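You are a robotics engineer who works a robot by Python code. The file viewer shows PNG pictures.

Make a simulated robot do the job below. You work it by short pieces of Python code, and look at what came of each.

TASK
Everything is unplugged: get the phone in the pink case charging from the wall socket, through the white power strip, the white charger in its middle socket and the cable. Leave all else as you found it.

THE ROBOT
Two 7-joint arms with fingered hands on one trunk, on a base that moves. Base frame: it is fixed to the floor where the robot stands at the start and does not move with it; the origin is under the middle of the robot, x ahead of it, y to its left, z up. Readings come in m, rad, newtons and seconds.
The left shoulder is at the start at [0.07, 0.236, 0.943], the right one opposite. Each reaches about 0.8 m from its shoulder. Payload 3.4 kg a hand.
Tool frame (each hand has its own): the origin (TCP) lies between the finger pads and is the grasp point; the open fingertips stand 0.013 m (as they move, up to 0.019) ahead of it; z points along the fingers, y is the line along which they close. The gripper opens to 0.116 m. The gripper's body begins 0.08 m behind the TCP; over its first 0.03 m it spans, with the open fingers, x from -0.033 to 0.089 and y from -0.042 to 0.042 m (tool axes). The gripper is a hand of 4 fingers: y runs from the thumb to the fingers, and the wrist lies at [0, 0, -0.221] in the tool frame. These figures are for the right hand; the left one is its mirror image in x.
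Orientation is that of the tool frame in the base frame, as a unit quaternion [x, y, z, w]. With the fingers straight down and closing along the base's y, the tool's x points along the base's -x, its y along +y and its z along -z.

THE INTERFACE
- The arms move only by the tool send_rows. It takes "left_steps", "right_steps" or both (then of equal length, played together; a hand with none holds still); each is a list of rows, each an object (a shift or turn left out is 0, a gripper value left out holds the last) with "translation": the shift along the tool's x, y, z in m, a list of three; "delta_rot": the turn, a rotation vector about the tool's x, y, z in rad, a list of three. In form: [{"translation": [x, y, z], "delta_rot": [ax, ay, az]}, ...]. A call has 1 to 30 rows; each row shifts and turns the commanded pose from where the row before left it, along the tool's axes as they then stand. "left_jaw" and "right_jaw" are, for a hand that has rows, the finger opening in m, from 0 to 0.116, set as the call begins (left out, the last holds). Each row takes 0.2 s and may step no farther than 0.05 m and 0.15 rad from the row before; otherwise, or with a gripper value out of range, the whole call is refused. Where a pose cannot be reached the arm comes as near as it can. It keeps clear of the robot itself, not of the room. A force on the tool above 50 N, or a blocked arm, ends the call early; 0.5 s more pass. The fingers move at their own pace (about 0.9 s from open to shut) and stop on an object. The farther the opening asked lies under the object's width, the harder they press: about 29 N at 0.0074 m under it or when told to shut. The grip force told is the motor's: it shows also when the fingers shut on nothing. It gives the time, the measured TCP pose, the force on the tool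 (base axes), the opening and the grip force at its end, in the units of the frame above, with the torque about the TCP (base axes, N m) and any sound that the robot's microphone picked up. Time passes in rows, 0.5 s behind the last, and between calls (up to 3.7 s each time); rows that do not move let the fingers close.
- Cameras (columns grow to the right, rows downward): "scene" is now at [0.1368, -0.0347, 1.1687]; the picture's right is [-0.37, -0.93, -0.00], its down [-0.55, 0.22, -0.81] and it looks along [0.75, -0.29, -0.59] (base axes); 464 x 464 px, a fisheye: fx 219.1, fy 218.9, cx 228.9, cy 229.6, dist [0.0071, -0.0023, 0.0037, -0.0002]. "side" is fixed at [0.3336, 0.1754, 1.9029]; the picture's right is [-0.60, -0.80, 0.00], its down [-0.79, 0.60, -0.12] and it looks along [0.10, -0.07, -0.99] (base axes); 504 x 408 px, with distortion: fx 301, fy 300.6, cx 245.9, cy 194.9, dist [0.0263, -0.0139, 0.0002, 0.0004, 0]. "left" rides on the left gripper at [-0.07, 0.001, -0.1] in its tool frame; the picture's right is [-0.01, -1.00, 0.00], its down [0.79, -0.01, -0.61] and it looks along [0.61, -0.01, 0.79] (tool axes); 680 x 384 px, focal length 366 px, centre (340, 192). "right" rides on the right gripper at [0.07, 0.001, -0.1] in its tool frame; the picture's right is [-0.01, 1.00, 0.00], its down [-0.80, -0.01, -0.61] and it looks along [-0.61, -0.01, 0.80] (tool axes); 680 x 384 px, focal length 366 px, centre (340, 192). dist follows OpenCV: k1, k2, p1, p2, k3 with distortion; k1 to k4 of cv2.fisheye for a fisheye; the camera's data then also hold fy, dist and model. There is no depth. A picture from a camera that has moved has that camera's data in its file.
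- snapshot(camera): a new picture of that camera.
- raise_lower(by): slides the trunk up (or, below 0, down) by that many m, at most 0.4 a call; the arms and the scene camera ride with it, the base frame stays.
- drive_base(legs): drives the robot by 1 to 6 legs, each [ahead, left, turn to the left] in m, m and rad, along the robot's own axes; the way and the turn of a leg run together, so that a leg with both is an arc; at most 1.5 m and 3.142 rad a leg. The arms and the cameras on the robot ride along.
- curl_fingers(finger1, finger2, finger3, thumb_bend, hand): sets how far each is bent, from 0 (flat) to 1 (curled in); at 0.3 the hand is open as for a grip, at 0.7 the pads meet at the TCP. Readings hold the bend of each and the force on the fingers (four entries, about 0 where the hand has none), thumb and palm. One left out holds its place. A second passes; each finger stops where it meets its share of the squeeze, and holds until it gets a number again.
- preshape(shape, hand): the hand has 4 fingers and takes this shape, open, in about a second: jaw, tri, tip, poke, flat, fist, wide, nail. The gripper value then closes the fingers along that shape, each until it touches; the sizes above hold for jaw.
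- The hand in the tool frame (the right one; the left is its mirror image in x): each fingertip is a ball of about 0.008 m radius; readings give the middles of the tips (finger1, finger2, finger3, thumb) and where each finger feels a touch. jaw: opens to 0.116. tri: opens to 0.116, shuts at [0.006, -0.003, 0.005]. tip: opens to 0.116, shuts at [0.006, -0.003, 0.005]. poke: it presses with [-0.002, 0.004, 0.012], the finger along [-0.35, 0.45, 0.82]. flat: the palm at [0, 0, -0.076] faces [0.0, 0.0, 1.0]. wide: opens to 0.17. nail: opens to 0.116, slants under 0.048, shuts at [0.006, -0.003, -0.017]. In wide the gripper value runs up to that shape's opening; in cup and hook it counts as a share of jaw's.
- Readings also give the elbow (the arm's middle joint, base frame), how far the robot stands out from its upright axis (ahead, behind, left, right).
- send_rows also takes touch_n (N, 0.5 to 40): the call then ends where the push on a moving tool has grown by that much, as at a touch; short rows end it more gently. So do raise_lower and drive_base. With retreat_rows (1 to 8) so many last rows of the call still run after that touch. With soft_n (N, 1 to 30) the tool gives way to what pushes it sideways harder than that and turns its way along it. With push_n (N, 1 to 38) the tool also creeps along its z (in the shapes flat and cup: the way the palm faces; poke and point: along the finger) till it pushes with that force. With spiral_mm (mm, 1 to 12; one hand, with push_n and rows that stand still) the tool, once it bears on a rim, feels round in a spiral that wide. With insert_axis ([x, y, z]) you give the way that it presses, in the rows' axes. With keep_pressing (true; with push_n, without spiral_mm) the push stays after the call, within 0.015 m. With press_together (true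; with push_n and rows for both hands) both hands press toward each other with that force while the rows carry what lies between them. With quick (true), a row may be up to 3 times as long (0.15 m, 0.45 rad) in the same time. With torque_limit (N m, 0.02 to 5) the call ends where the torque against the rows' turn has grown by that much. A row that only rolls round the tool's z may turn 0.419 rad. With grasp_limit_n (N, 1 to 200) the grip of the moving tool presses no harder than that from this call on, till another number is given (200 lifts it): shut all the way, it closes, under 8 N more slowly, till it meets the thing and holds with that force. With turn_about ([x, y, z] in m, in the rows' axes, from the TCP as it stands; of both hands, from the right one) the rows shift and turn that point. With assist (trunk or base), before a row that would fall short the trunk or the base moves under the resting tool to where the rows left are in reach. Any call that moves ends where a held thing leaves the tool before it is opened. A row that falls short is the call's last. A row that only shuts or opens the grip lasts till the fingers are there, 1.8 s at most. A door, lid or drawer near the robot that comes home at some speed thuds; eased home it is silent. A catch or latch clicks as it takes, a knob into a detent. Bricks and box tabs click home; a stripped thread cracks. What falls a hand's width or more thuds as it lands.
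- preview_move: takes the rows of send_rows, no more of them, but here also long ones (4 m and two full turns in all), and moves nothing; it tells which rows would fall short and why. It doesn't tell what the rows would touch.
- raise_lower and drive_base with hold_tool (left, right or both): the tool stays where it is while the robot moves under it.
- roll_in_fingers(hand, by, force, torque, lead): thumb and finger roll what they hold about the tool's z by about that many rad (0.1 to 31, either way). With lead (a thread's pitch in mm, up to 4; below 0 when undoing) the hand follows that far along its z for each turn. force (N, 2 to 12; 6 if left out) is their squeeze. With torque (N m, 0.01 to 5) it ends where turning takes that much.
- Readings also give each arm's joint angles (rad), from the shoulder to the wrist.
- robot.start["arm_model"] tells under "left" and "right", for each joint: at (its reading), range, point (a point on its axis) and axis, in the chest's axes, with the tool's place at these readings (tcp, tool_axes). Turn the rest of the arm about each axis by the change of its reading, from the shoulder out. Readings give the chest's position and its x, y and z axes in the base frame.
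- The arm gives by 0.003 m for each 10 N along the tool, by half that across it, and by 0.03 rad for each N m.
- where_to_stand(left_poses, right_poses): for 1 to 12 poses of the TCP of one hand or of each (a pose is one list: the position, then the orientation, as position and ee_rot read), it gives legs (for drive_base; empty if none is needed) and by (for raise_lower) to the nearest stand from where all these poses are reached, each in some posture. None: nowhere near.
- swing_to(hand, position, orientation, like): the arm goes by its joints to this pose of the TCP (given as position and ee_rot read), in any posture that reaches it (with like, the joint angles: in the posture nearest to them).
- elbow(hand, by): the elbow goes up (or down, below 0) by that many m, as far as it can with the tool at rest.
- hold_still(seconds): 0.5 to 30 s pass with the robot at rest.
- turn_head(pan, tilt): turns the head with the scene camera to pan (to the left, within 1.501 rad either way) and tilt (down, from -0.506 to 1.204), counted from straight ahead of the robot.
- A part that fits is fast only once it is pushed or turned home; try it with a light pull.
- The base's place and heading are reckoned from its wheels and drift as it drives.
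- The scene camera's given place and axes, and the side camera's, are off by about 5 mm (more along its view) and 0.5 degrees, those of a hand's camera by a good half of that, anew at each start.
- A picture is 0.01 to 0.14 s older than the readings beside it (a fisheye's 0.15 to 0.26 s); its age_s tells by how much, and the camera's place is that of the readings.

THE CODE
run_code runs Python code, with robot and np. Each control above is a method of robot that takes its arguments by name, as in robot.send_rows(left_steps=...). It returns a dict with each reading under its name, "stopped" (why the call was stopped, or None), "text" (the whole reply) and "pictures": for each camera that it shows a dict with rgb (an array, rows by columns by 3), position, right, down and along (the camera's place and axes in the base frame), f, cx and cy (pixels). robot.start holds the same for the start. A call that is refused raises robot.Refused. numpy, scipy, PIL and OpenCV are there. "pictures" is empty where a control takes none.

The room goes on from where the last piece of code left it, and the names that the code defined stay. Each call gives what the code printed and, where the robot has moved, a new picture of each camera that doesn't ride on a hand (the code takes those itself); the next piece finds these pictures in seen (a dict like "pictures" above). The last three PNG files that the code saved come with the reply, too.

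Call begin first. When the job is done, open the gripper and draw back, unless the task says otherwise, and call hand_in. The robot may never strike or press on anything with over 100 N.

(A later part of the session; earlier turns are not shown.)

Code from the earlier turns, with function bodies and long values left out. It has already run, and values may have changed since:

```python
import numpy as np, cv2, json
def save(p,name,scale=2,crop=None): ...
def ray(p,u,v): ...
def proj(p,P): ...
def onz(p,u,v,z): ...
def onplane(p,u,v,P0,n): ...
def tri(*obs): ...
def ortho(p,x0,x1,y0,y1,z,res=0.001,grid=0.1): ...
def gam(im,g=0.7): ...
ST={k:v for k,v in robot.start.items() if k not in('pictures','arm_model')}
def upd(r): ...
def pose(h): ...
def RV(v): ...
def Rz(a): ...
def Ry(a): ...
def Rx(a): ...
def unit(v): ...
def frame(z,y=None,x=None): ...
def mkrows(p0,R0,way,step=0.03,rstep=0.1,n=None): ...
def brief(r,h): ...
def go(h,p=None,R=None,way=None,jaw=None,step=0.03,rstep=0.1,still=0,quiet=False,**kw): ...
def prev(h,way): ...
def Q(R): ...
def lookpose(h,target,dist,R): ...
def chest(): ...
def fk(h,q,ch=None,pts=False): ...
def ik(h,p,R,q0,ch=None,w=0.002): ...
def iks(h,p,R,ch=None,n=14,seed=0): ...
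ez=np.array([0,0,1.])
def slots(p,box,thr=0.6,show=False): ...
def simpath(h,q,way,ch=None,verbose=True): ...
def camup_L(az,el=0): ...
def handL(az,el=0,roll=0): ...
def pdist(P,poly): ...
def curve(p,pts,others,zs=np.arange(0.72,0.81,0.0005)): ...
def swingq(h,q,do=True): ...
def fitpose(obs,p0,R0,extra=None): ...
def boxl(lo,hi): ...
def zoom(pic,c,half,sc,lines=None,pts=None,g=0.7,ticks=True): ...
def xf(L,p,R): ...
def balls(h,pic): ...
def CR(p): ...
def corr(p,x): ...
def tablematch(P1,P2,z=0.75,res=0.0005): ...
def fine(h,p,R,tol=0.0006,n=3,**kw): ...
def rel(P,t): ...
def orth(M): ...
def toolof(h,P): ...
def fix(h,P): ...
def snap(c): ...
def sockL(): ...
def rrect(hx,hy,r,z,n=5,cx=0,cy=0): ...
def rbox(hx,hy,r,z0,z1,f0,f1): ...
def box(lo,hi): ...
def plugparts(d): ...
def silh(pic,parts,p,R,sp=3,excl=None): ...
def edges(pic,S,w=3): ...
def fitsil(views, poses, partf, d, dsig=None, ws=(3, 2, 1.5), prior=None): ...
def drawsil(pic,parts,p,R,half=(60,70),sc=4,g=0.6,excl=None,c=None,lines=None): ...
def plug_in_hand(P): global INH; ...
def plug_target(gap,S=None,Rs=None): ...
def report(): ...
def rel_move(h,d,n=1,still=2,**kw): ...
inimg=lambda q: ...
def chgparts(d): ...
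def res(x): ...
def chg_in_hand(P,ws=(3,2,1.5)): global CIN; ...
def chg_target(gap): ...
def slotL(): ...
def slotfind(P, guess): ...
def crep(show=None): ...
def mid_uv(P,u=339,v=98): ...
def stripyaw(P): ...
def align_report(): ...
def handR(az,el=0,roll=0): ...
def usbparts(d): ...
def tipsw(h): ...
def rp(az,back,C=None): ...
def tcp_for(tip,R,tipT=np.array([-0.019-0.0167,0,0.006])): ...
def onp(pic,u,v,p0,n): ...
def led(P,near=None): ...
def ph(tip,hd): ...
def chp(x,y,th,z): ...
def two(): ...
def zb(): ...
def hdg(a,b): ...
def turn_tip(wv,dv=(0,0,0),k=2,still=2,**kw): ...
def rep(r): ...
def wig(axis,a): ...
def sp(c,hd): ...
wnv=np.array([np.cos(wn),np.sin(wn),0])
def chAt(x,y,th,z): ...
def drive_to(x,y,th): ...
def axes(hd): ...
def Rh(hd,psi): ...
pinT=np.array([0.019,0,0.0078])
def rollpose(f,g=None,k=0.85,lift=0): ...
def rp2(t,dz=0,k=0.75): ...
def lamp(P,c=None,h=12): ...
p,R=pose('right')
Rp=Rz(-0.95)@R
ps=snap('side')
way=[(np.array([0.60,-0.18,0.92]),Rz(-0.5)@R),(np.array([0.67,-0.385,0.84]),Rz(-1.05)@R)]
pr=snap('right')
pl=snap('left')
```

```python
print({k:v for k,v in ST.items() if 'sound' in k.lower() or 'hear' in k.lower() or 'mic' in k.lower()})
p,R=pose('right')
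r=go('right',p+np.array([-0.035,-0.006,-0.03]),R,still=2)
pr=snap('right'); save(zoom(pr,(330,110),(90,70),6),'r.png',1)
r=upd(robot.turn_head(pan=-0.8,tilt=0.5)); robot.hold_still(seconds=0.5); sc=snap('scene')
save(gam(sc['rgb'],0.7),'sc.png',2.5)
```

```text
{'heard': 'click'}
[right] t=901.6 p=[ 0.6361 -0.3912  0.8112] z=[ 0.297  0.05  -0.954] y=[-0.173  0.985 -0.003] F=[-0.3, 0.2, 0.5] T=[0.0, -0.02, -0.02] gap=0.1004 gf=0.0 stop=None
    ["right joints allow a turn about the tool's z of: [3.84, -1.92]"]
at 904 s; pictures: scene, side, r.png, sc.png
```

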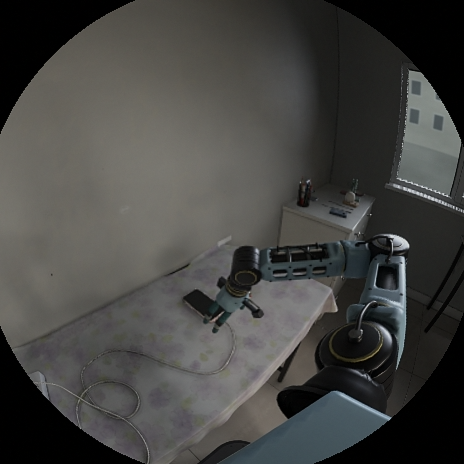

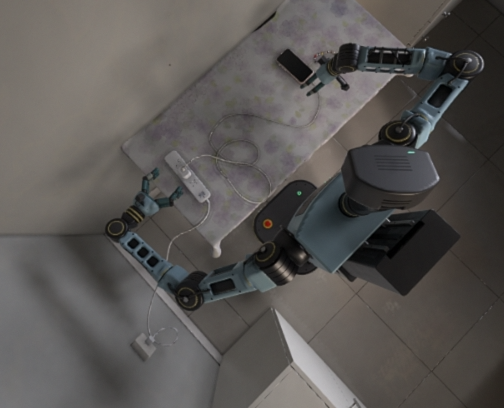

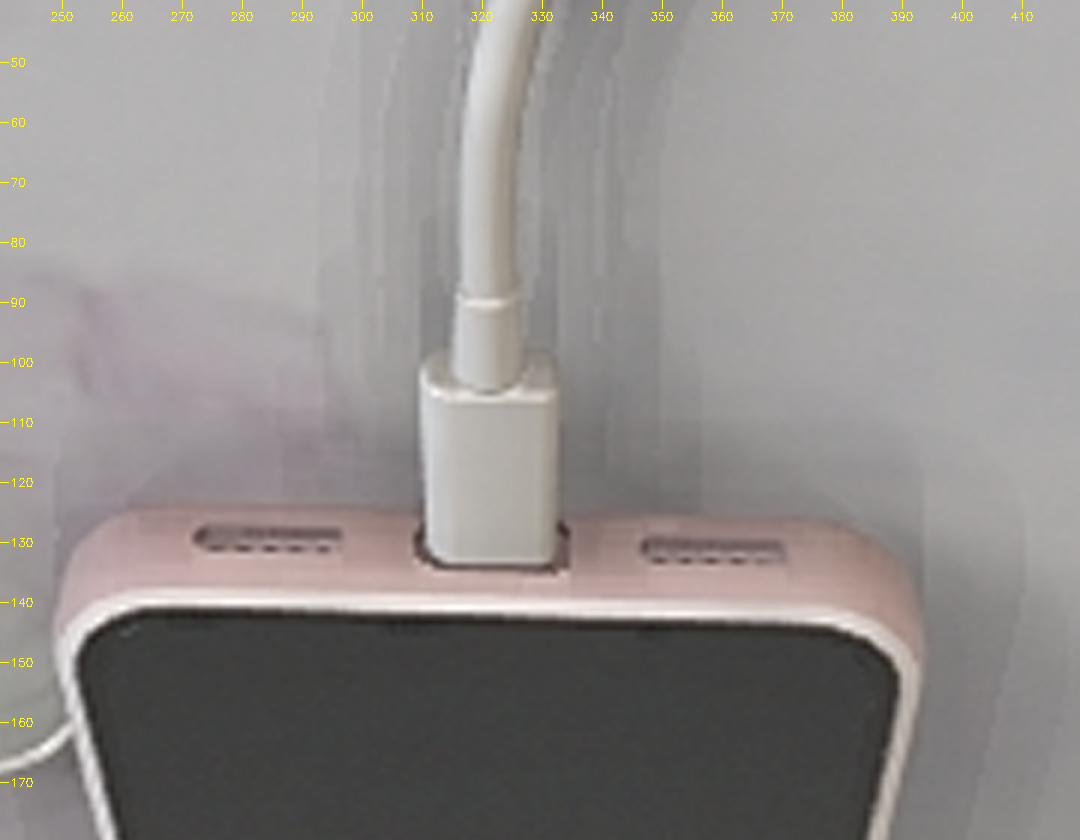

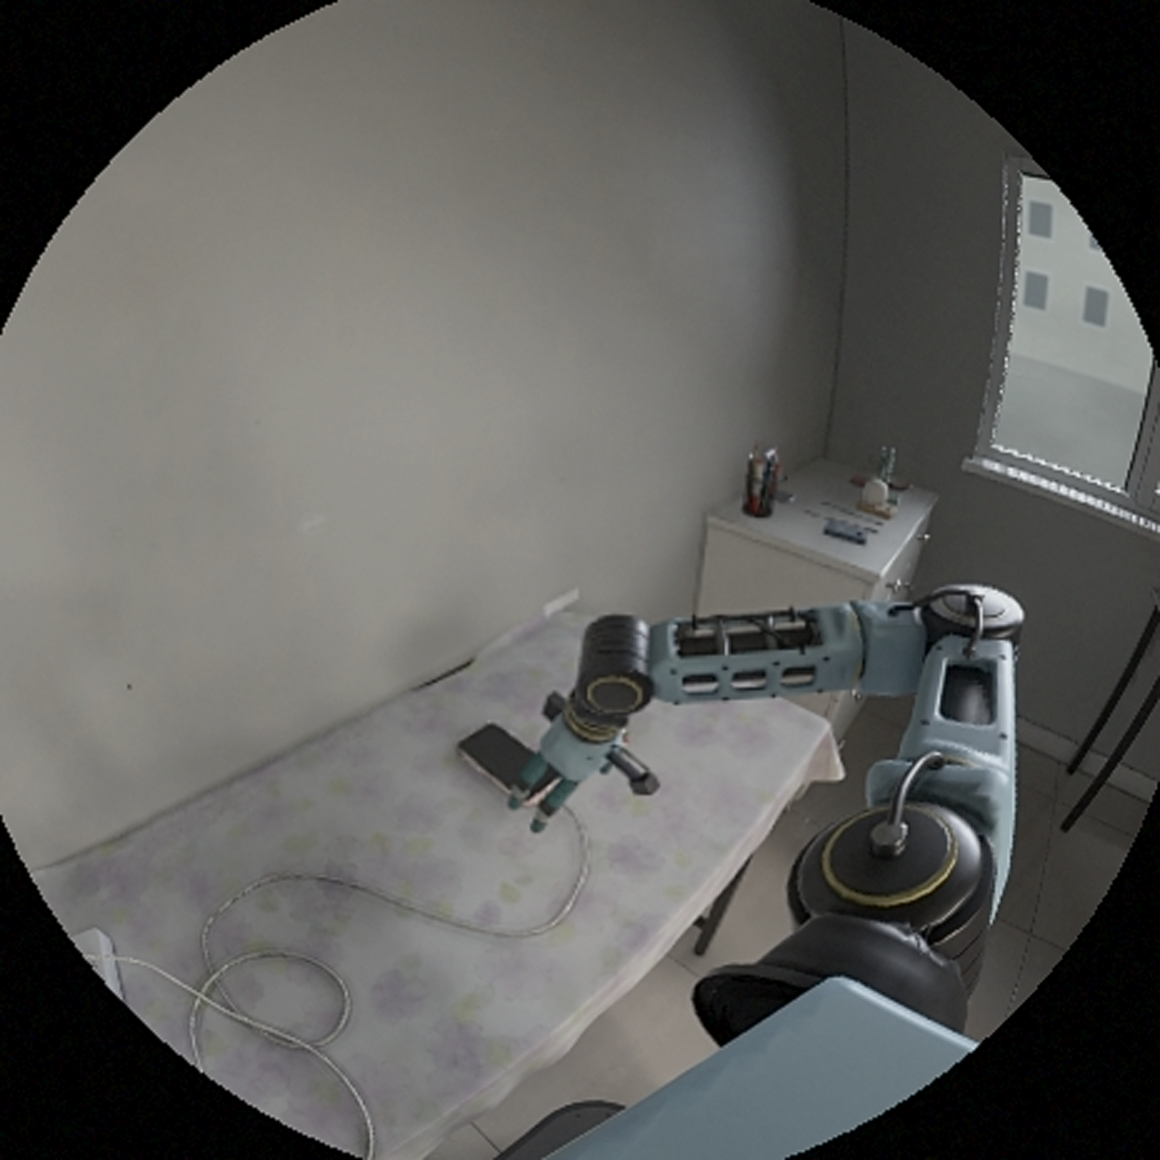

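```python
print(onz(sc,224,241,0.775))
p,R=pose('right')
way=[(p+np.array([0,0,0.06]),R),(np.array([0.72,-0.50,0.87]),Rz(-0.85)@R)]
simpath('right',ST['right_joint angles'],way)
r=go('right',way=way,still=2)
pr=snap('right'); save(gam(pr['rgb'][::-1,::-1],0.7),'r.png',1.8)
pl=snap('left');print(ST['time_s'],lamp(pl,(528,211)))
```

```text
[ 0.9985 -0.6707  0.775 ]
[ 1.18  1.63 -1.17  2.23  1.43 -1.3  -0.99] margin 0.28 err 0.0 elbow [ 0.32 -0.58  1.08]
[ 1.12  1.38 -1.06  1.74  1.23 -1.53 -0.45] margin 0.28 err 0.0 elbow [ 0.38 -0.56  1.06]
[right] t=906.6 p=[ 0.717  -0.4991  0.8697] z=[ 0.231 -0.189 -0.954] y=[ 0.629  0.777 -0.001] F=[0.2, -0.5, -0.7] T=[0.01, 0.0, 0.0] gap=0.1004 gf=0.1 stop=None
    ["right joints allow a turn about the tool's z of: [3.316, -2.443]"]
906.6 (array([528.64, 212.25]), array([0.5338, 0.2144, 0.779 ]), array([57, 13, 10], dtype=uint8))
at 907 s; pictures: scene, side, r.png
```

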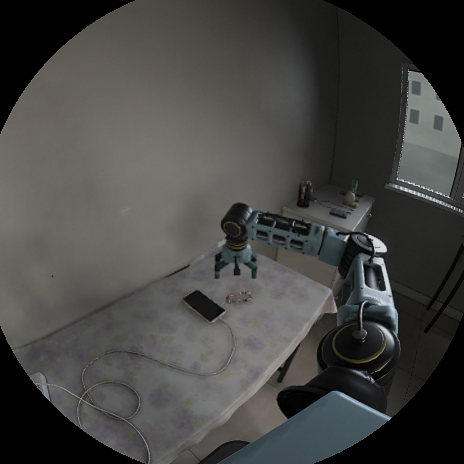

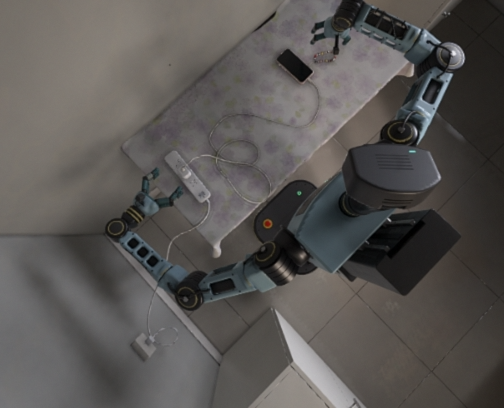

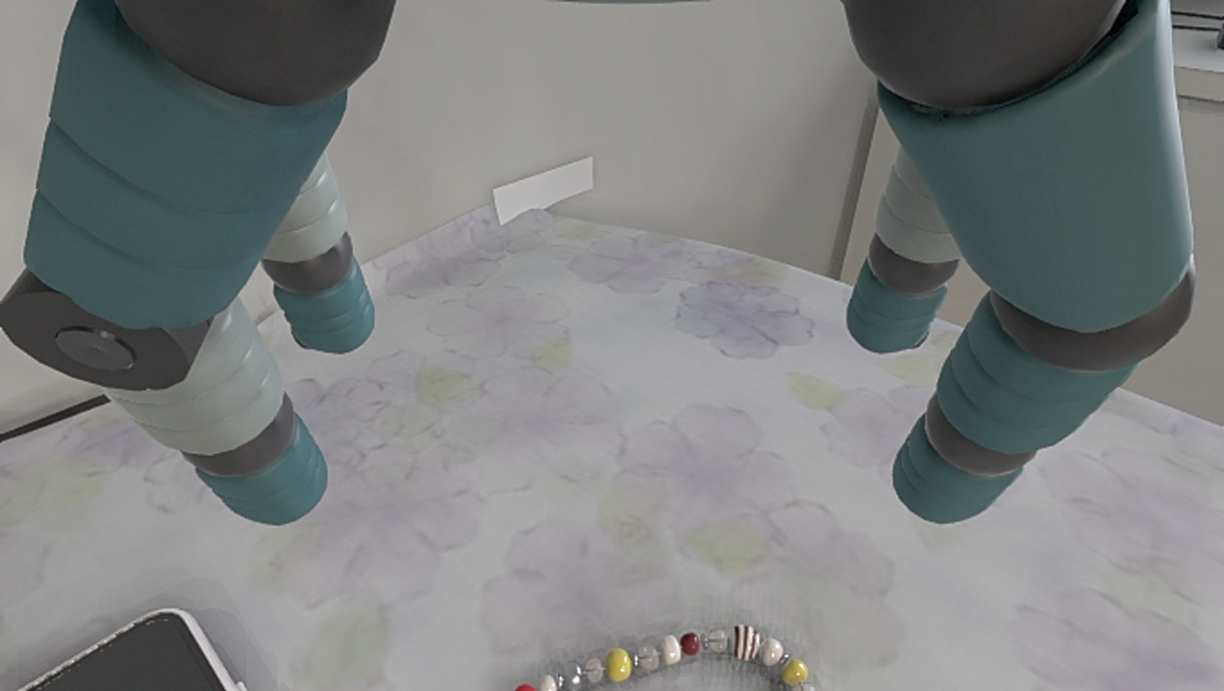

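```python
r=upd(robot.turn_head(pan=0.6,tilt=0.8))
cW=np.array([0.235,0.738,0.624])
Rw=handL(1.677,-0.35);pW=cW-Rw@pinT
print(ST['left_joint angles'])
print('grasp');o1=iks('left',pW,Rw,n=24)
print('pre');o2=iks('left',pW-0.09*wnv+0.10*ez,Rw,n=24)
```

```text
[0.543, 1.054, -0.485, 1.206, 2.379, -1.52, -0.035]
grasp
1.0 [ 0.21  1.37 -1.56  1.12  0.07 -0.98 -1.82] elbow [0.21 0.42 1.  ]
0.69 [-0.24  0.33  0.97  1.12  2.17  0.46 -0.04] elbow [0.16 0.26 0.83]
0.59 [ 0.19  0.19  1.53  1.12 -0.79 -0.12  2.19] elbow [0.26 0.24 0.82]
0.58 [-0.58  1.22 -0.42  1.12 -0.16 -0.97 -2.1 ] elbow [0.16 0.4  0.98]
0.53 [ 0.58  1.35 -2.04  1.12  0.15 -0.97 -1.74] elbow [0.23 0.42 1.  ]
0.32 [ 0.69  0.34  2.19  1.12 -2.11  0.35  2.68] elbow [0.35 0.29 0.88]
0.27 [ 0.36  0.2   1.75  1.12 -2.6   0.09 -2.55] elbow [0.3  0.25 0.83]
0.2 [ 0.4   0.21  1.8   1.12 -2.4   0.11 -2.8 ] elbow [0.31 0.25 0.84]
0.04 [ 0.91  0.54  2.53  1.12  0.89 -0.56 -0.79] elbow [0.37 0.33 0.92]
0.02 [ 0.43  0.22  1.84  1.12 -2.28  0.14 -2.98] elbow [0.31 0.26 0.84]
0.02 [-0.67  1.08 -0.12  1.12  2.84  0.94  0.89] elbow [0.13 0.39 0.96]
0.02 [ 0.92  0.55  2.55  1.12  0.88 -0.58 -0.81] elbow [0.37 0.33 0.93]
0.02 [ 0.92  0.55  2.55  1.12 -2.26  0.57  2.33] elbow [0.37 0.33 0.93]
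0.02 [ 0.92  0.55  2.55  1.12  0.88 -0.58 -0.81] elbow [0.37 0.33 0.93]
0.02 [ 0.27  0.19  1.63  1.12  2.84  0.08 -1.56] elbow [0.28 0.25 0.83]
0.02 [ 2.95  1.8   2.11  1.12 -0.01 -0.98 -1.92] elbow [0.19 0.42 0.99]
0.02 [ 0.43  0.22  1.84  1.12 -2.28  0.14 -2.98] elbow [0.31 0.26 0.84]
0.02 [-0.67  1.08 -0.12  1.12  2.84  0.94  0.89] elbow [0.13 0.39 0.96]
0.02 [ 0.43  0.22  1.84  1.12 -2.28  0.14 -2.98] elbow [0.31 0.26 0.84]
pre
0.63 [ 0.56  1.8  -1.79  1.88  0.06 -1.32 -1.93] elbow [0.16 0.43 1.11]
0.32 [-0.46  0.04  0.96  1.88  2.54  0.78 -0.47] elbow [0.11 0.18 0.83]
0.3 [ 0.8  -0.1   1.99  1.88  0.38 -0.49  0.39] elbow [0.41 0.18 0.88]
0.21 [ 0.08 -0.19  1.39  1.88 -0.4  -0.5   1.88] elbow [0.25 0.14 0.81]
0.17 [ 1.37  0.32  2.4   1.88 -2.54  0.82  2.59] elbow [0.45 0.29 1.01]
0.1 [ 1.5   0.45  2.46  1.88  0.58 -0.91 -0.72] elbow [0.44 0.32 1.04]
0.02 [ 0.72 -0.14  1.92  1.88 -2.84  0.47 -2.58] elbow [0.4  0.17 0.87]
0.02 [-1.13  2.15 -0.6   1.88 -2.77  1.19  1.81] elbow [0.33 0.41 1.12]
0.02 [-1.13  0.7   0.6   1.88 -0.38 -1.19 -2.74] elbow [0.03 0.33 0.98]
0.02 [ 0.72 -0.14  1.92  1.88 -2.84  0.46 -2.58] elbow [0.4  0.17 0.87]
0.02 [ 0.93 -0.04  2.09  1.88 -2.66  0.55 -2.98] elbow [0.43 0.2  0.91]
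0.02 [ 1.73  0.72  2.55  1.88  0.49 -1.07 -1.03] elbow [0.39 0.37 1.09]
0.02 [ 0.93 -0.04  2.09  1.88 -2.66  0.55 -2.98] elbow [0.43 0.2  0.91]
0.02 [ 0.2  -0.21  1.49  1.88  2.84  0.47 -1.48] elbow [0.28 0.14 0.81]
0.02 [ 1.99  2.42 -2.55  1.88  2.78  1.2   0.42] elbow [0.03 0.33 0.98]
0.02 [ 0.93 -0.04  2.09  1.88 -2.66  0.55 -2.98] elbow [0.43 0.2  0.91]
0.02 [ 1.73  2.16 -2.55  1.88 -0.23 -1.28 -2.44] elbow [0.06 0.38 1.04]
0.02 [ 1.73  0.72  2.55  1.88 -2.65  1.07  2.11] elbow [0.39 0.37 1.09]
at 909 s; pictures: scene, side
```

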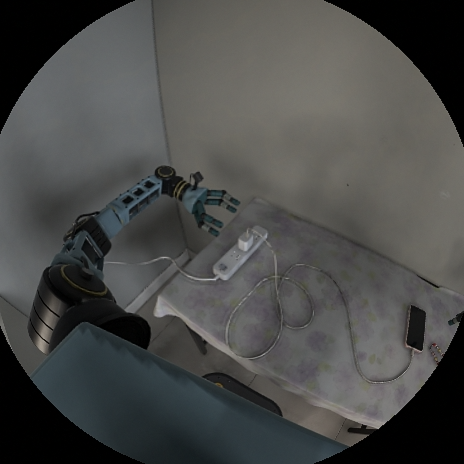

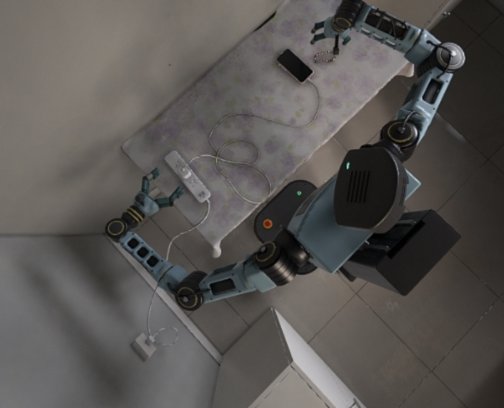

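```python
p,R=pose('left')
way=[(p+np.array([0,0.02,0.06]),handL(-1.3,-0.6)),(np.array([0.62,0.40,0.95]),handL(-0.4,-0.9)),(np.array([0.55,0.52,0.93]),handL(0.6,-0.85)),(np.array([0.36,0.61,0.88]),handL(1.4,-0.6)),(pW-0.09*wnv+0.10*ez,Rw),(pW-0.06*wnv+0.01*ez,Rw),(pW,Rw)]
simpath('left',ST['left_joint angles'],way);prev('left',way)
```

```text
[ 0.74  1.16 -0.5   1.35  2.16 -1.57  0.24] margin 0.43 err 0.0001 elbow [0.29 0.41 1.01]
[ 0.49  1.79 -0.51  1.8   2.06 -0.91  1.06] margin 0.43 err 0.0001 elbow [0.19 0.43 1.13]
[ 0.41  2.19 -0.76  2.05  1.34 -0.55  2.55] margin 0.36 err 0.0002 elbow [0.16 0.39 1.22]
[ 1.84  2.34 -1.97  2.25  0.34 -1.27  2.98] margin 0.02 err 0.0003 elbow [0.03 0.35 1.03]
[ 2.25  2.55 -2.4   1.86 -0.18 -1.2   2.98] margin 0.02 err 0.0479 elbow [0.05 0.31 0.93]
[ 2.46  2.55 -2.51  1.47 -0.23 -0.92  2.98] margin 0.02 err 0.0569 elbow [0.08 0.31 0.9 ]
[ 2.66  2.55 -2.45  1.15 -0.38 -0.67  2.98] margin 0.02 err 0.0569 elbow [0.12 0.32 0.88]
18 every row is in reach
left fingertips at the last pose, as now bent (base frame): [[0.186, 0.747, 0.661], [0.185, 0.733, 0.625], [0.292, 0.744, 0.625], [0.288, 0.757, 0.661]]
at 909 s; pictures: scene, side
```

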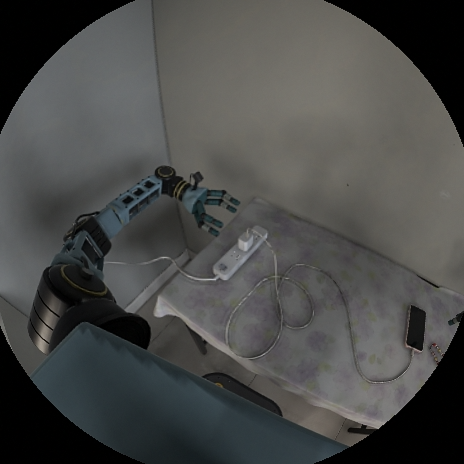

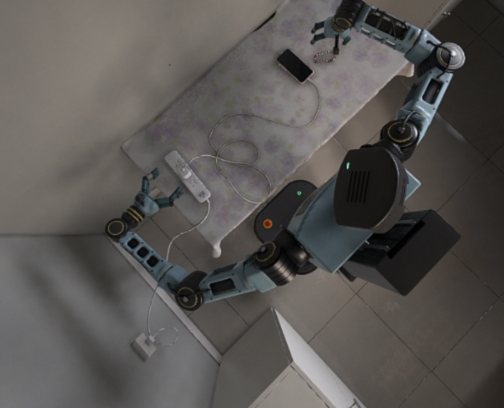

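```python
p,R=pose('left')
r=go('left',way=[(p+np.array([-0.01,0.05,0.05]),Rh(0.25,1.0)),(p+np.array([-0.02,0.09,0.11]),Rh(0.25,0.8))])
print(ST['left_joint angles'])
qm,e=ik('left',np.array([0.42,0.60,0.95]),handL(1.35,-0.35),np.array([0.9,1.7,-1.5,2.0,0.1,-1.4,-2.2]));print(qm,e)
swingq('left',qm,do=False)
```

```text
[left] t=910.4 p=[0.6149 0.3746 0.9834] z=[ 0.175 -0.696 -0.697] y=[ 0.97   0.245 -0.001] F=[-0.1, 0.9, 0.0] T=[0.03, 0.01, 0.01] gap=0.0866 gf=0.1 stop=None
    ["left joints allow a turn about the tool's z of: [3.142, -2.793]"]
[1.059, 1.154, -0.552, 1.143, 1.986, -1.892, 0.237]
[ 0.888   2.1443 -1.281   2.3032  0.3293 -1.2945 -2.7462] 2.989808009293983e-05
[0.612  0.3755 0.9823] [ 0.18 -0.7  -0.7 ] [-0.17  0.68 -0.72] [0.3109 0.4139 1.0329] [0.5732 0.5295 1.1366]
[0.585  0.4394 0.9318] [ 0.15 -0.32 -0.93] [ 0.18  0.94 -0.29] [0.2735 0.4259 1.0478] [0.5518 0.5108 1.1388]
[0.5453 0.5091 0.9062] [ 0.08  0.09 -0.99] [0.6  0.79 0.11] [0.2357 0.4317 1.0657] [0.5287 0.49   1.1262]
[0.5024 0.5683 0.9052] [ 0.01  0.45 -0.89] [0.93 0.32 0.17] [0.1984 0.431  1.0863] [0.5004 0.4691 1.1032]
[0.4651 0.6057 0.9197] [ 0.    0.71 -0.7 ] [ 0.96 -0.19 -0.19] [0.1627 0.4236 1.1089] [0.4647 0.448  1.0752]
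[0.4378 0.6162 0.9376] [ 0.07  0.86 -0.5 ] [ 0.57 -0.45 -0.69] [0.1296 0.4096 1.1331] [0.4218 0.4248 1.0479]
[0.42 0.6  0.95] [ 0.21  0.92 -0.34] [-0.08 -0.33 -0.94] [0.0999 0.3892 1.158 ] [0.3744 0.397  1.0258]
at 910 s; pictures: scene, side
```

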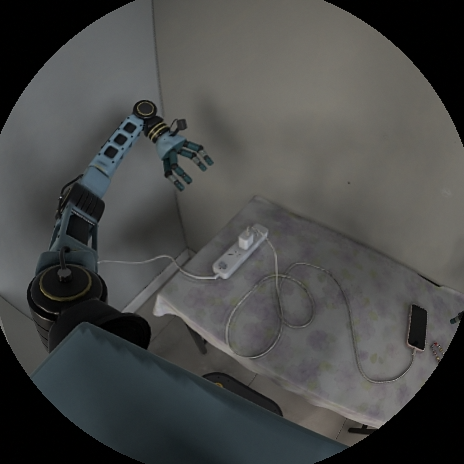

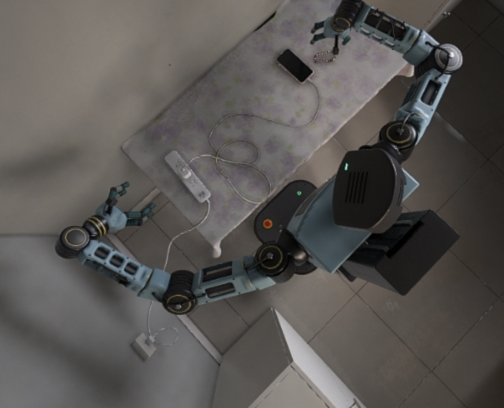

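```python
swingq('left',qm)
way=[(np.array([0.30,0.63,0.85]),handL(1.6,-0.35)),(pW-0.09*wnv+0.07*ez,Rw)]
simpath('left',ST['left_joint angles'],way)
r=go('left',way=way,still=1);print(ST['left_joint angles'],ST['left_elbow'])
plA=snap('left')
p,R=pose('right')
way=[(np.array([0.62,-0.25,0.93]),Rz(1.0)@R),(np.array([0.58,-0.02,0.94]),Rz(1.7)@R),(np.array([0.52,0.15,0.90]),Rz(1.75)@R)]
simpath('right',ST['right_joint angles'],way);prev('right',way)
save(gam(plA['rgb'],0.6),'l.png',1.5)
```

```text
[left] t=913.6 p=[0.4205 0.6    0.9504] z=[ 0.205  0.916 -0.345] y=[-0.976  0.218 -0.   ] F=[0.6, -0.6, -0.3] T=[-0.02, -0.01, 0.0] gap=0.0866 gf=0.0 stop=None
[0.808, 2.164, -1.237, 2.304, 0.339, -1.271, -2.698] [0.1048, 0.3857, 1.1735]
[ 0.63  2.11 -1.55  2.19  0.15 -1.33 -2.24] margin 0.22 err 0.0 elbow [0.12 0.4  1.17]
[ 0.44  1.71 -1.72  1.8   0.07 -1.32 -1.88] margin 0.22 err 0.0 elbow [0.18 0.43 1.08]
[left] t=916.5 p=[0.243  0.6498 0.7141] z=[-0.096  0.935 -0.342] y=[-0.995 -0.102  0.001] F=[-0.8, 0.0, 0.0] T=[-0.02, 0.04, -0.01] gap=0.0866 gf=0.1 stop=None
    ["left joints allow a turn about the tool's z of: [1.047, -5.061]"]
[0.63, 1.712, -1.899, 1.784, 0.047, -1.312, -1.89] [0.1745, 0.4265, 1.08]
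[ 1.22  1.15 -0.96  2.3   1.42 -1.69 -0.71] margin 0.22 err 0.0 elbow [ 0.44 -0.53  1.05]
[ 1.37  0.39 -1.14  1.99  1.35 -1.72 -0.97] margin 0.22 err 0.0 elbow [ 0.54 -0.36  1.03]
[ 1.38 -0.19 -1.32  1.53  1.17 -1.61 -0.88] margin 0.21 err 0.0 elbow [ 0.53 -0.2   1.03]
10 every row is in reach
right fingertips at the last pose, as now bent (base frame): [[0.462, 0.163, 0.889], [0.48, 0.195, 0.9], [0.582, 0.139, 0.9], [0.564, 0.107, 0.888]]
at 916 s; pictures: scene, side, l.png
```

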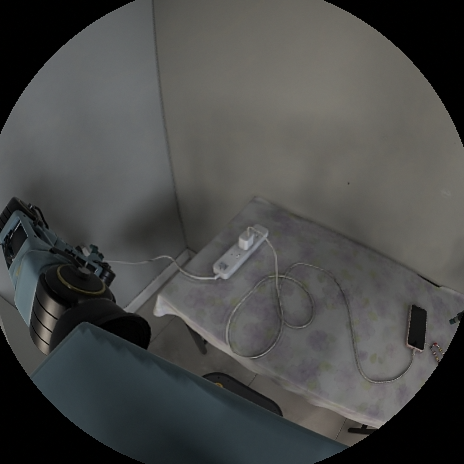

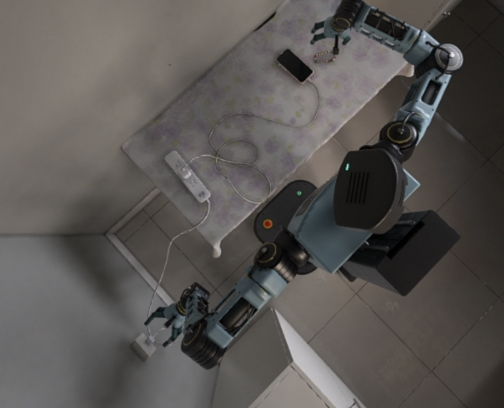

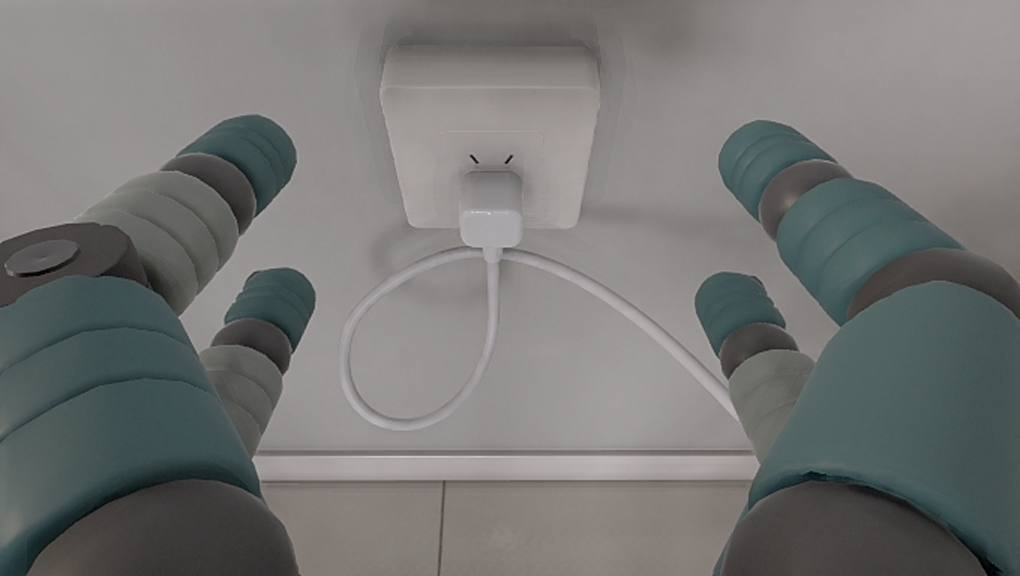

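```python
way=[(np.array([0.62,-0.25,0.93]),Rz(1.0)@R),(np.array([0.56,-0.02,0.94]),Rz(1.7)@R),(np.array([0.50,0.14,0.90]),Rz(1.75)@R)]
r=go('right',way=way,still=1)
pr=snap('right');print(led(pr));save(gam(pr['rgb'],0.8),'r.png',1.5)
r=upd(robot.curl_fingers(hand='left',finger1=0.3,thumb_bend=0.3,finger2=0.5,finger3=0.5))
r=go('left',pW-0.045*wnv+0.004*ez,Rw,step=0.02,still=2)
plB=snap('left')
save(zoom(plA,(328,135),(60,50),8,g=0.6),'a.png',1);save(zoom(plB,(328,100),(80,70),6,g=0.6),'b.png',1)
```

```text
[right] t=922.5 p=[0.501  0.1398 0.8973] z=[ 0.144  0.257 -0.955] y=[-0.875  0.485 -0.002] F=[-0.8, -0.3, 0.5] T=[-0.01, -0.01, -0.01] gap=0.1004 gf=0.1 stop=None
    ["right joints allow a turn about the tool's z of: [3.665, -2.269]"]
(array([353.5, 117.5]), array([0.5347, 0.2177, 0.781 ]), 8, array([50., 17., 19.]))
[left] t=925.2 p=[0.2399 0.6917 0.6499] z=[-0.098  0.935 -0.34 ] y=[-0.995 -0.104  0.001] F=[0.1, 0.5, -0.1] T=[0.01, 0.04, 0.0] gap=0.1164 gf=0.1 stop=None
    ["left joints allow a turn about the tool's z of: [1.222, -4.712]"]
at 925 s; pictures: scene, side, r.png, a.png, b.png
```

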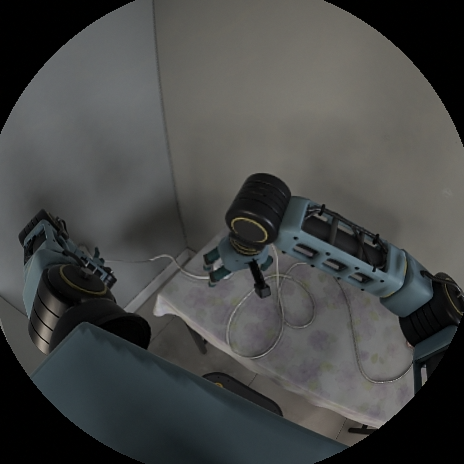

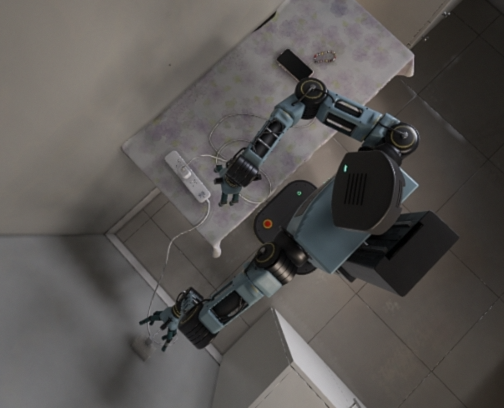

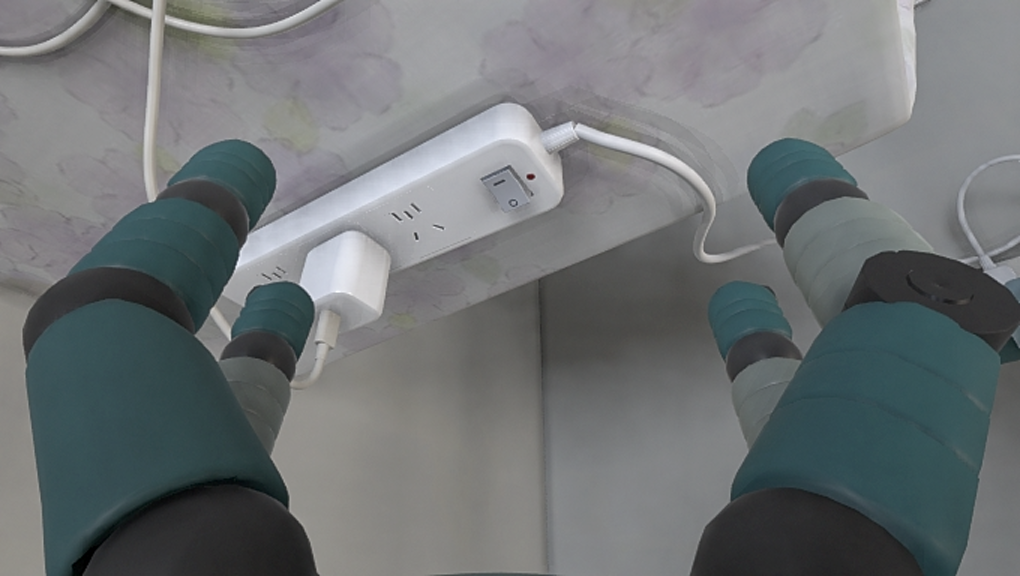

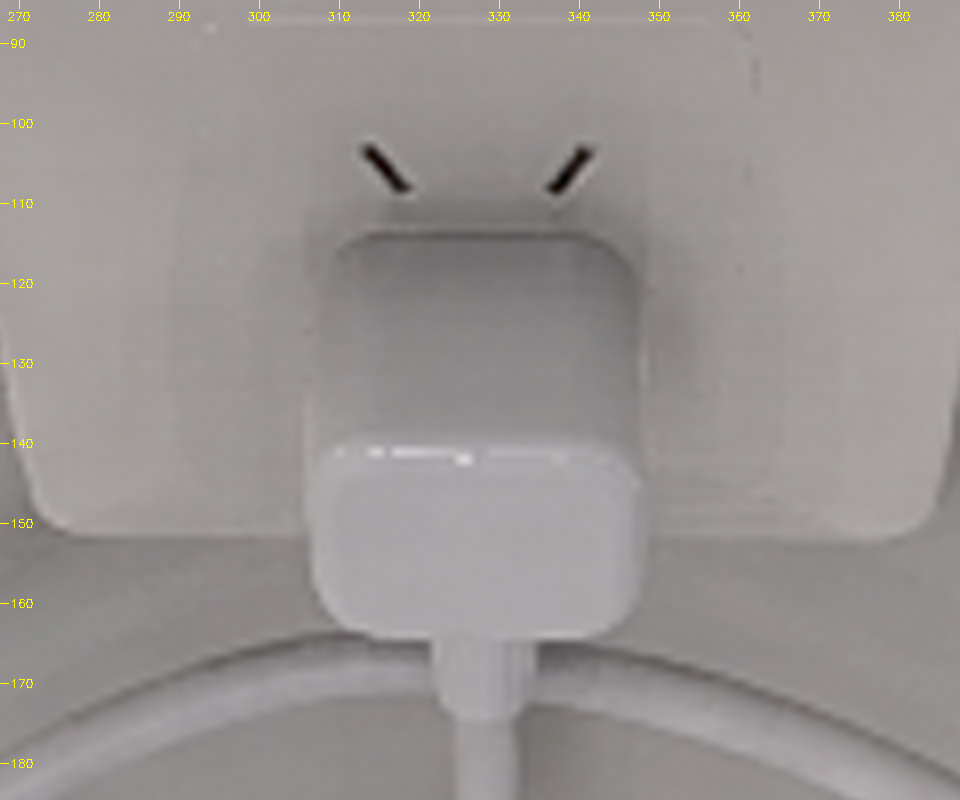

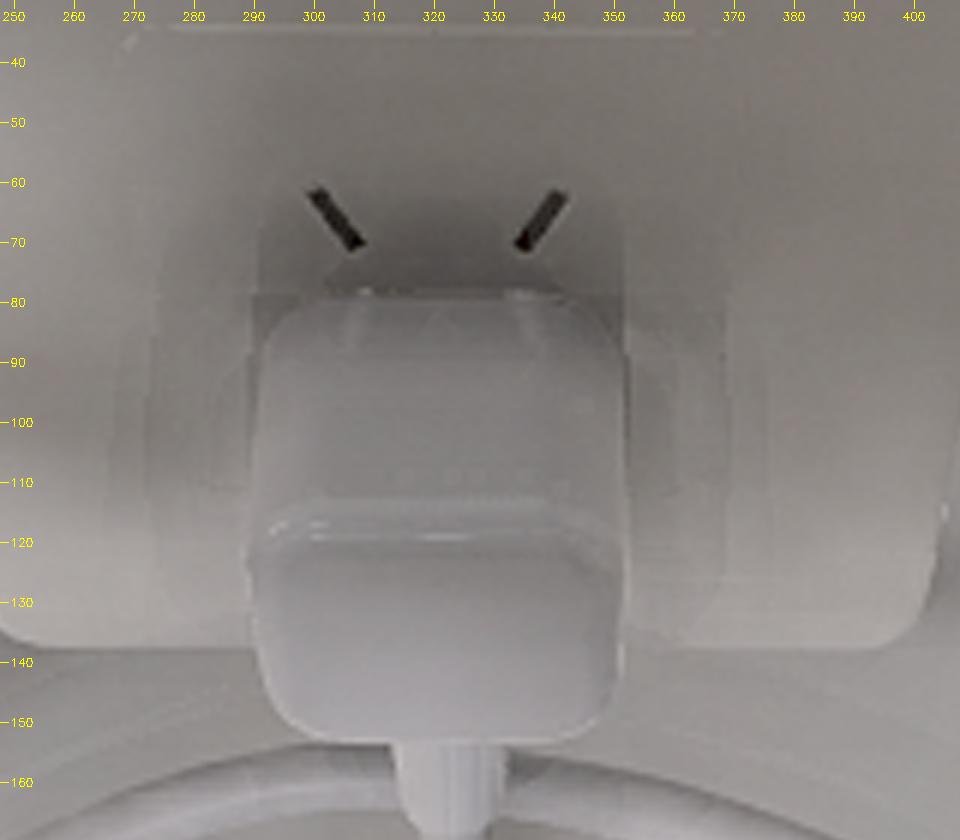

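```python
def dark(P,c,h=6):
    im=P['rgb'].astype(float).mean(2);u0,v0=int(round(c[0])),int(round(c[1]));w=im[v0-h:v0+h+1,u0-h:u0+h+1];w=np.clip(np.median(w)*0.8-w,0,None)
    vv,uu=np.mgrid[v0-h:v0+h+1,u0-h:u0+h+1];return (uu*w).sum()/w.sum(),(vv*w).sum()/w.sum()
sA=[dark(plA,(316,106),5),dark(plA,(339,106),5)];sB=[dark(plB,(304,66),8),dark(plB,(338,66),8)];print(sA,sB)
S=[tri((plA,*a),(plB,*b)) for a,b in zip(sA,sB)];print(S,np.linalg.norm(S[0][0]-S[1][0]))
Sm=(S[0][0]+S[1][0])/2;print(Sm,Sm@wnv,np.array([0.235,0.755,0.624])@wnv)
print('top front',onplane(plB,321,79.5,Sm,wnv),onplane(plA,327.5,114,Sm,wnv))
print('back top',tri((plA,326.5,141),(plB,320.5,117)),'back bottom',tri((plA,327.5,164),(plB,321,153)))
print(onplane(plB,289,125,Sm-0.024*wnv,wnv),onplane(plB,352,125,Sm-0.024*wnv,wnv))
```

```text
[(np.float64(315.8390712570055), np.float64(105.91112890312249)), (np.float64(338.5949334914852), np.float64(106.26179784800473))] [(np.float64(303.88315166614757), np.float64(66.50009342883837)), (np.float64(337.1657824933687), np.float64(66.99502652519894))]
[(array([0.2158, 0.7537, 0.635 ]), [0.0003, 0.0003]), (array([0.231 , 0.7538, 0.6362]), [0.0003, 0.0003])] 0.015201528319315602
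[0.2234 0.7537 0.6356] 0.7259156972091644 0.7259323139560507
top front [0.2237 0.7538 0.6285] [0.2232 0.7537 0.6282]
back top (array([0.2261, 0.7306, 0.6278]), [0.0006, 0.0006]) back bottom (array([0.2258, 0.7314, 0.6019]), [0.0002, 0.0002])
[0.2128 0.7285 0.6235] [0.2405 0.7314 0.624 ]
at 925 s; pictures: none, as the robot has not moved
```

```python
cW=np.array([0.2251,0.7398,0.6158]);Rw=handL(1.677,-0.30);pW=cW-Rw@np.array([0.019,0,0.006])
r=go('left',pW-0.035*wnv,Rw,step=0.01,still=1)
r=go('left',pW,Rw,step=0.005,touch_n=3)
r=go('left',pW,Rw,still=2) if not r['stopped'] else r
print(tipsw('left'))
pl=snap('left');save(gam(pl['rgb'],0.6),'l.png',1.5)
```

```text
[left] t=926.4 p=[0.2316 0.7039 0.6357] z=[-0.099  0.949 -0.299] y=[-0.995 -0.103  0.002] F=[-0.1, -0.3, -0.3] T=[-0.01, 0.04, -0.01] gap=0.1164 gf=0.1 stop=None
    ["left joints allow a turn about the tool's z of: [1.396, -4.712]"]
[left] t=929.2 p=[0.2221 0.7397 0.6364] z=[-0.105  0.95  -0.294] y=[-0.994 -0.11  -0.003] F=[0.8, 0.8, 0.3] T=[0.01, 0.03, -0.01] gap=0.1164 gf=0.0 stop=None
    ["left joints allow a turn about the tool's z of: [1.396, -4.887]"]
[left] t=929.8 p=[0.2267 0.7413 0.6345] z=[-0.099  0.95  -0.296] y=[-0.995 -0.105 -0.003] F=[-0.2, -0.1, 0.4] T=[-0.02, 0.0, 0.01] gap=0.1164 gf=0.1 stop=None
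    ["left joints allow a turn about the tool's z of: [1.396, -4.887]"]
[[0.1599 0.7446 0.6508]
 [0.189  0.7361 0.6149]
 [0.2632 0.7441 0.6144]
 [0.2917 0.7582 0.6512]]
at 930 s; pictures: scene, side, l.png
```

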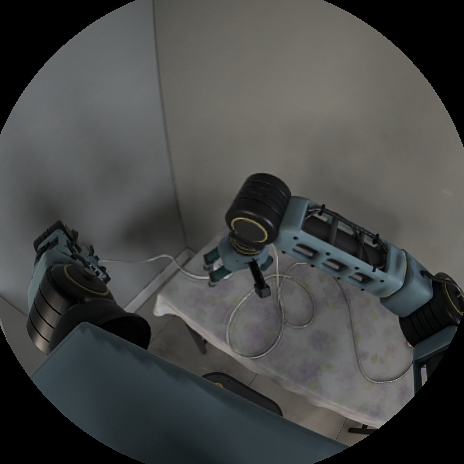

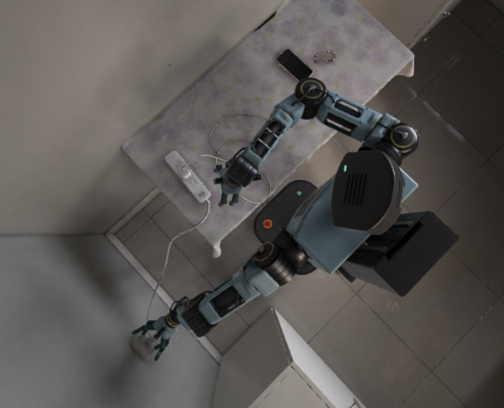

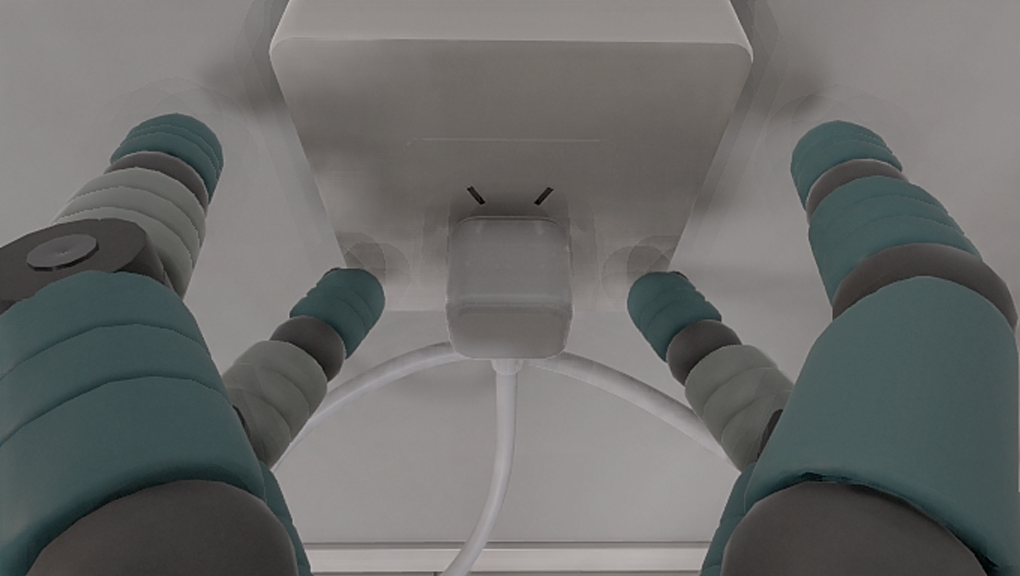

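```python
r=upd(robot.curl_fingers(hand='left',finger2=0.8,finger3=0.8)); brief(r,'left')
print(ST['left_finger forces'],ST['left_bend'],ST['left_touch'])
r=upd(robot.hold_still(seconds=0.6));print(ST['left_mean force'],ST['left_finger forces'])
pl0=snap('left');p0=pose('left')[0].copy()
for i in range(4):
    r=rel_move('left',-0.0012*wnv,1,3)
    f=np.array(ST['left_mean force'])@wnv
    print('moved',((pose('left')[0]-p0)@wnv).round(4),'pull',round(f,1),ST['left_finger forces'],r.get('heard'))
    if f>6 or r['stopped']:break
pl=snap('left');save(np.hstack([zoom(pl0,(340,180),(70,70),4,g=0.6),zoom(pl,(340,180),(70,70),4,g=0.6)]),'l.png',1)
print(led(snap('right')))
```

```text
[left] t=930.7 p=[0.2267 0.7416 0.6344] z=[-0.099  0.95  -0.296] y=[-0.995 -0.105 -0.003] F=[0.7, 0.5, -0.6] T=[0.03, 0.02, 0.0] gap=0.1164 gf=8.7 stop=None
[0.1, 8.1, 8.3, 0.0, 0.0, 0.0] [0.3, 0.63, 0.62, 0.3] [None, [0.0194, 0.0146, 0.0036], [0.0184, -0.0143, 0.0037], None]
[-0.04, 0.66, 0.29] [0.1, 8.2, 8.4, 0.0, 0.0, 0.0]
[left] t=932.2 p=[0.2267 0.7412 0.6344] z=[-0.099  0.951 -0.292] y=[-0.995 -0.105 -0.004] F=[-0.1, 3.7, -0.5] T=[0.08, 0.02, -0.02] gap=0.1164 gf=8.1 stop=None
    ["left joints allow a turn about the tool's z of: [1.396, -4.887]"]
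moved 0.0024 pull 3.8 [0.1, 8.4, 8.6, 0.1, 0.1, 0.1] None
[left] t=933.1 p=[0.2264 0.7409 0.6344] z=[-0.097  0.951 -0.294] y=[-0.995 -0.103 -0.004] F=[0.8, 5.7, 0.3] T=[0.1, 0.0, -0.01] gap=0.1164 gf=8.3 stop=None
    ["left joints allow a turn about the tool's z of: [1.396, -4.887]"]
moved 0.0021 pull 5.4 [0.0, 7.7, 9.1, 0.1, 0.0, 0.0] None
[left] t=934.0 p=[0.2258 0.7398 0.635 ] z=[-0.098  0.952 -0.289] y=[-0.995 -0.103 -0.003] F=[0.2, 7.2, 0.0] T=[0.12, -0.03, 0.05] gap=0.1164 gf=8.5 stop=None
    ["left joints allow a turn about the tool's z of: [1.396, -4.887]"]
moved 0.0011 pull 7.1 [0.1, 7.5, 8.6, 0.0, 0.1, 0.1] None
(array([354.44, 117.67]), array([0.5343, 0.216 , 0.781 ]), 9, array([51., 18., 19.]))
at 934 s; pictures: scene, side, l.png
```

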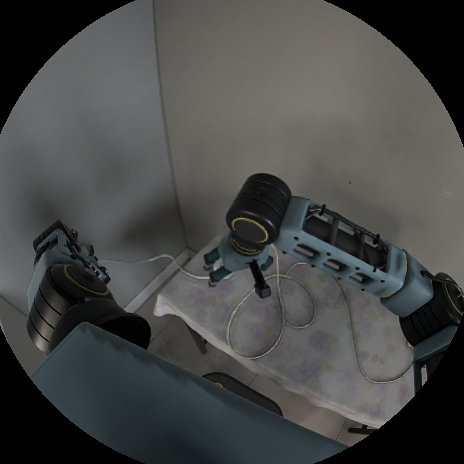

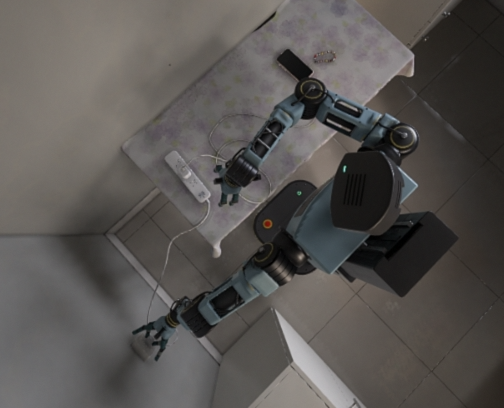

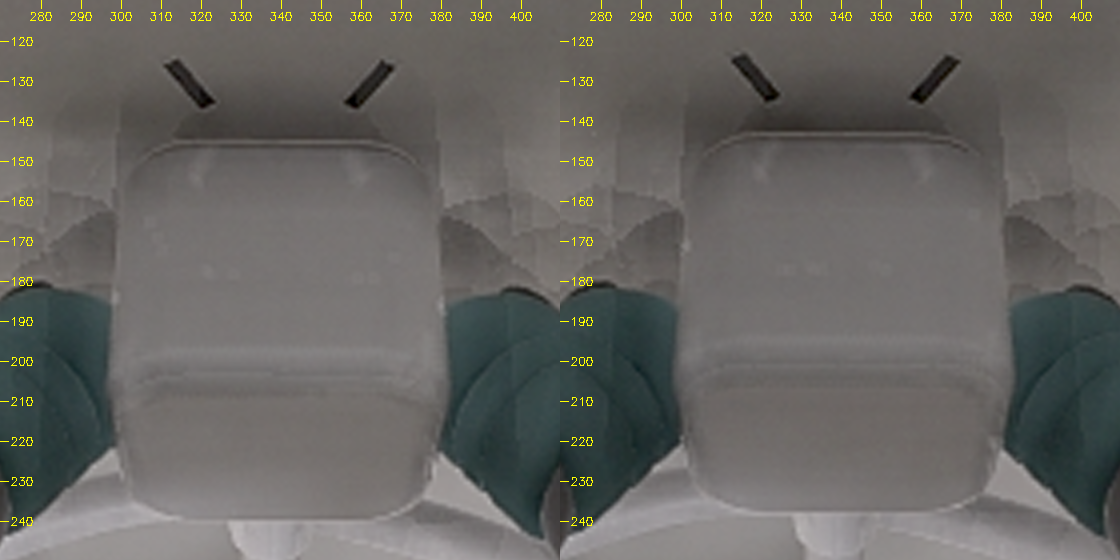

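```python
r=rel_move('left',0.003*wnv,2,3);print(ST['left_mean force'])
r=upd(robot.curl_fingers(hand='left',finger2=0.42,finger3=0.42)); brief(r,'left')
r=rel_move('left',-0.07*wnv+0.02*ez,7,1)
pl=snap('left');save(gam(pl['rgb'],0.6),'l.png',1.5)
pr=snap('right');print(led(pr));save(zoom(pr,(225,200),(70,60),7),'r.png',1)
```

```text
[left] t=935.1 p=[0.2265 0.7402 0.6358] z=[-0.103  0.95  -0.294] y=[-0.994 -0.108 -0.001] F=[-0.6, 2.5, 0.0] T=[0.05, 0.02, 0.03] gap=0.1164 gf=8.5 stop=None
    ["left joints allow a turn about the tool's z of: [1.396, -4.887]"]
[-0.47, 2.61, -0.2]
[left] t=936.2 p=[0.2263 0.7384 0.6338] z=[-0.099  0.951 -0.294] y=[-0.995 -0.104 -0.001] F=[-0.5, -0.4, 0.1] T=[-0.03, 0.01, 0.02] gap=0.1164 gf=0.1 stop=None
[left] t=938.3 p=[0.2336 0.6693 0.6541] z=[-0.099  0.951 -0.294] y=[-0.995 -0.104 -0.001] F=[0.7, 0.5, 0.6] T=[-0.04, -0.01, -0.04] gap=0.1164 gf=0.0 stop=None
    ["left joints allow a turn about the tool's z of: [1.222, -4.712]"]
(array([354.67, 117.89]), array([0.5344, 0.216 , 0.781 ]), 9, array([54., 20., 20.]))
at 938 s; pictures: scene, side, l.png, r.png
```

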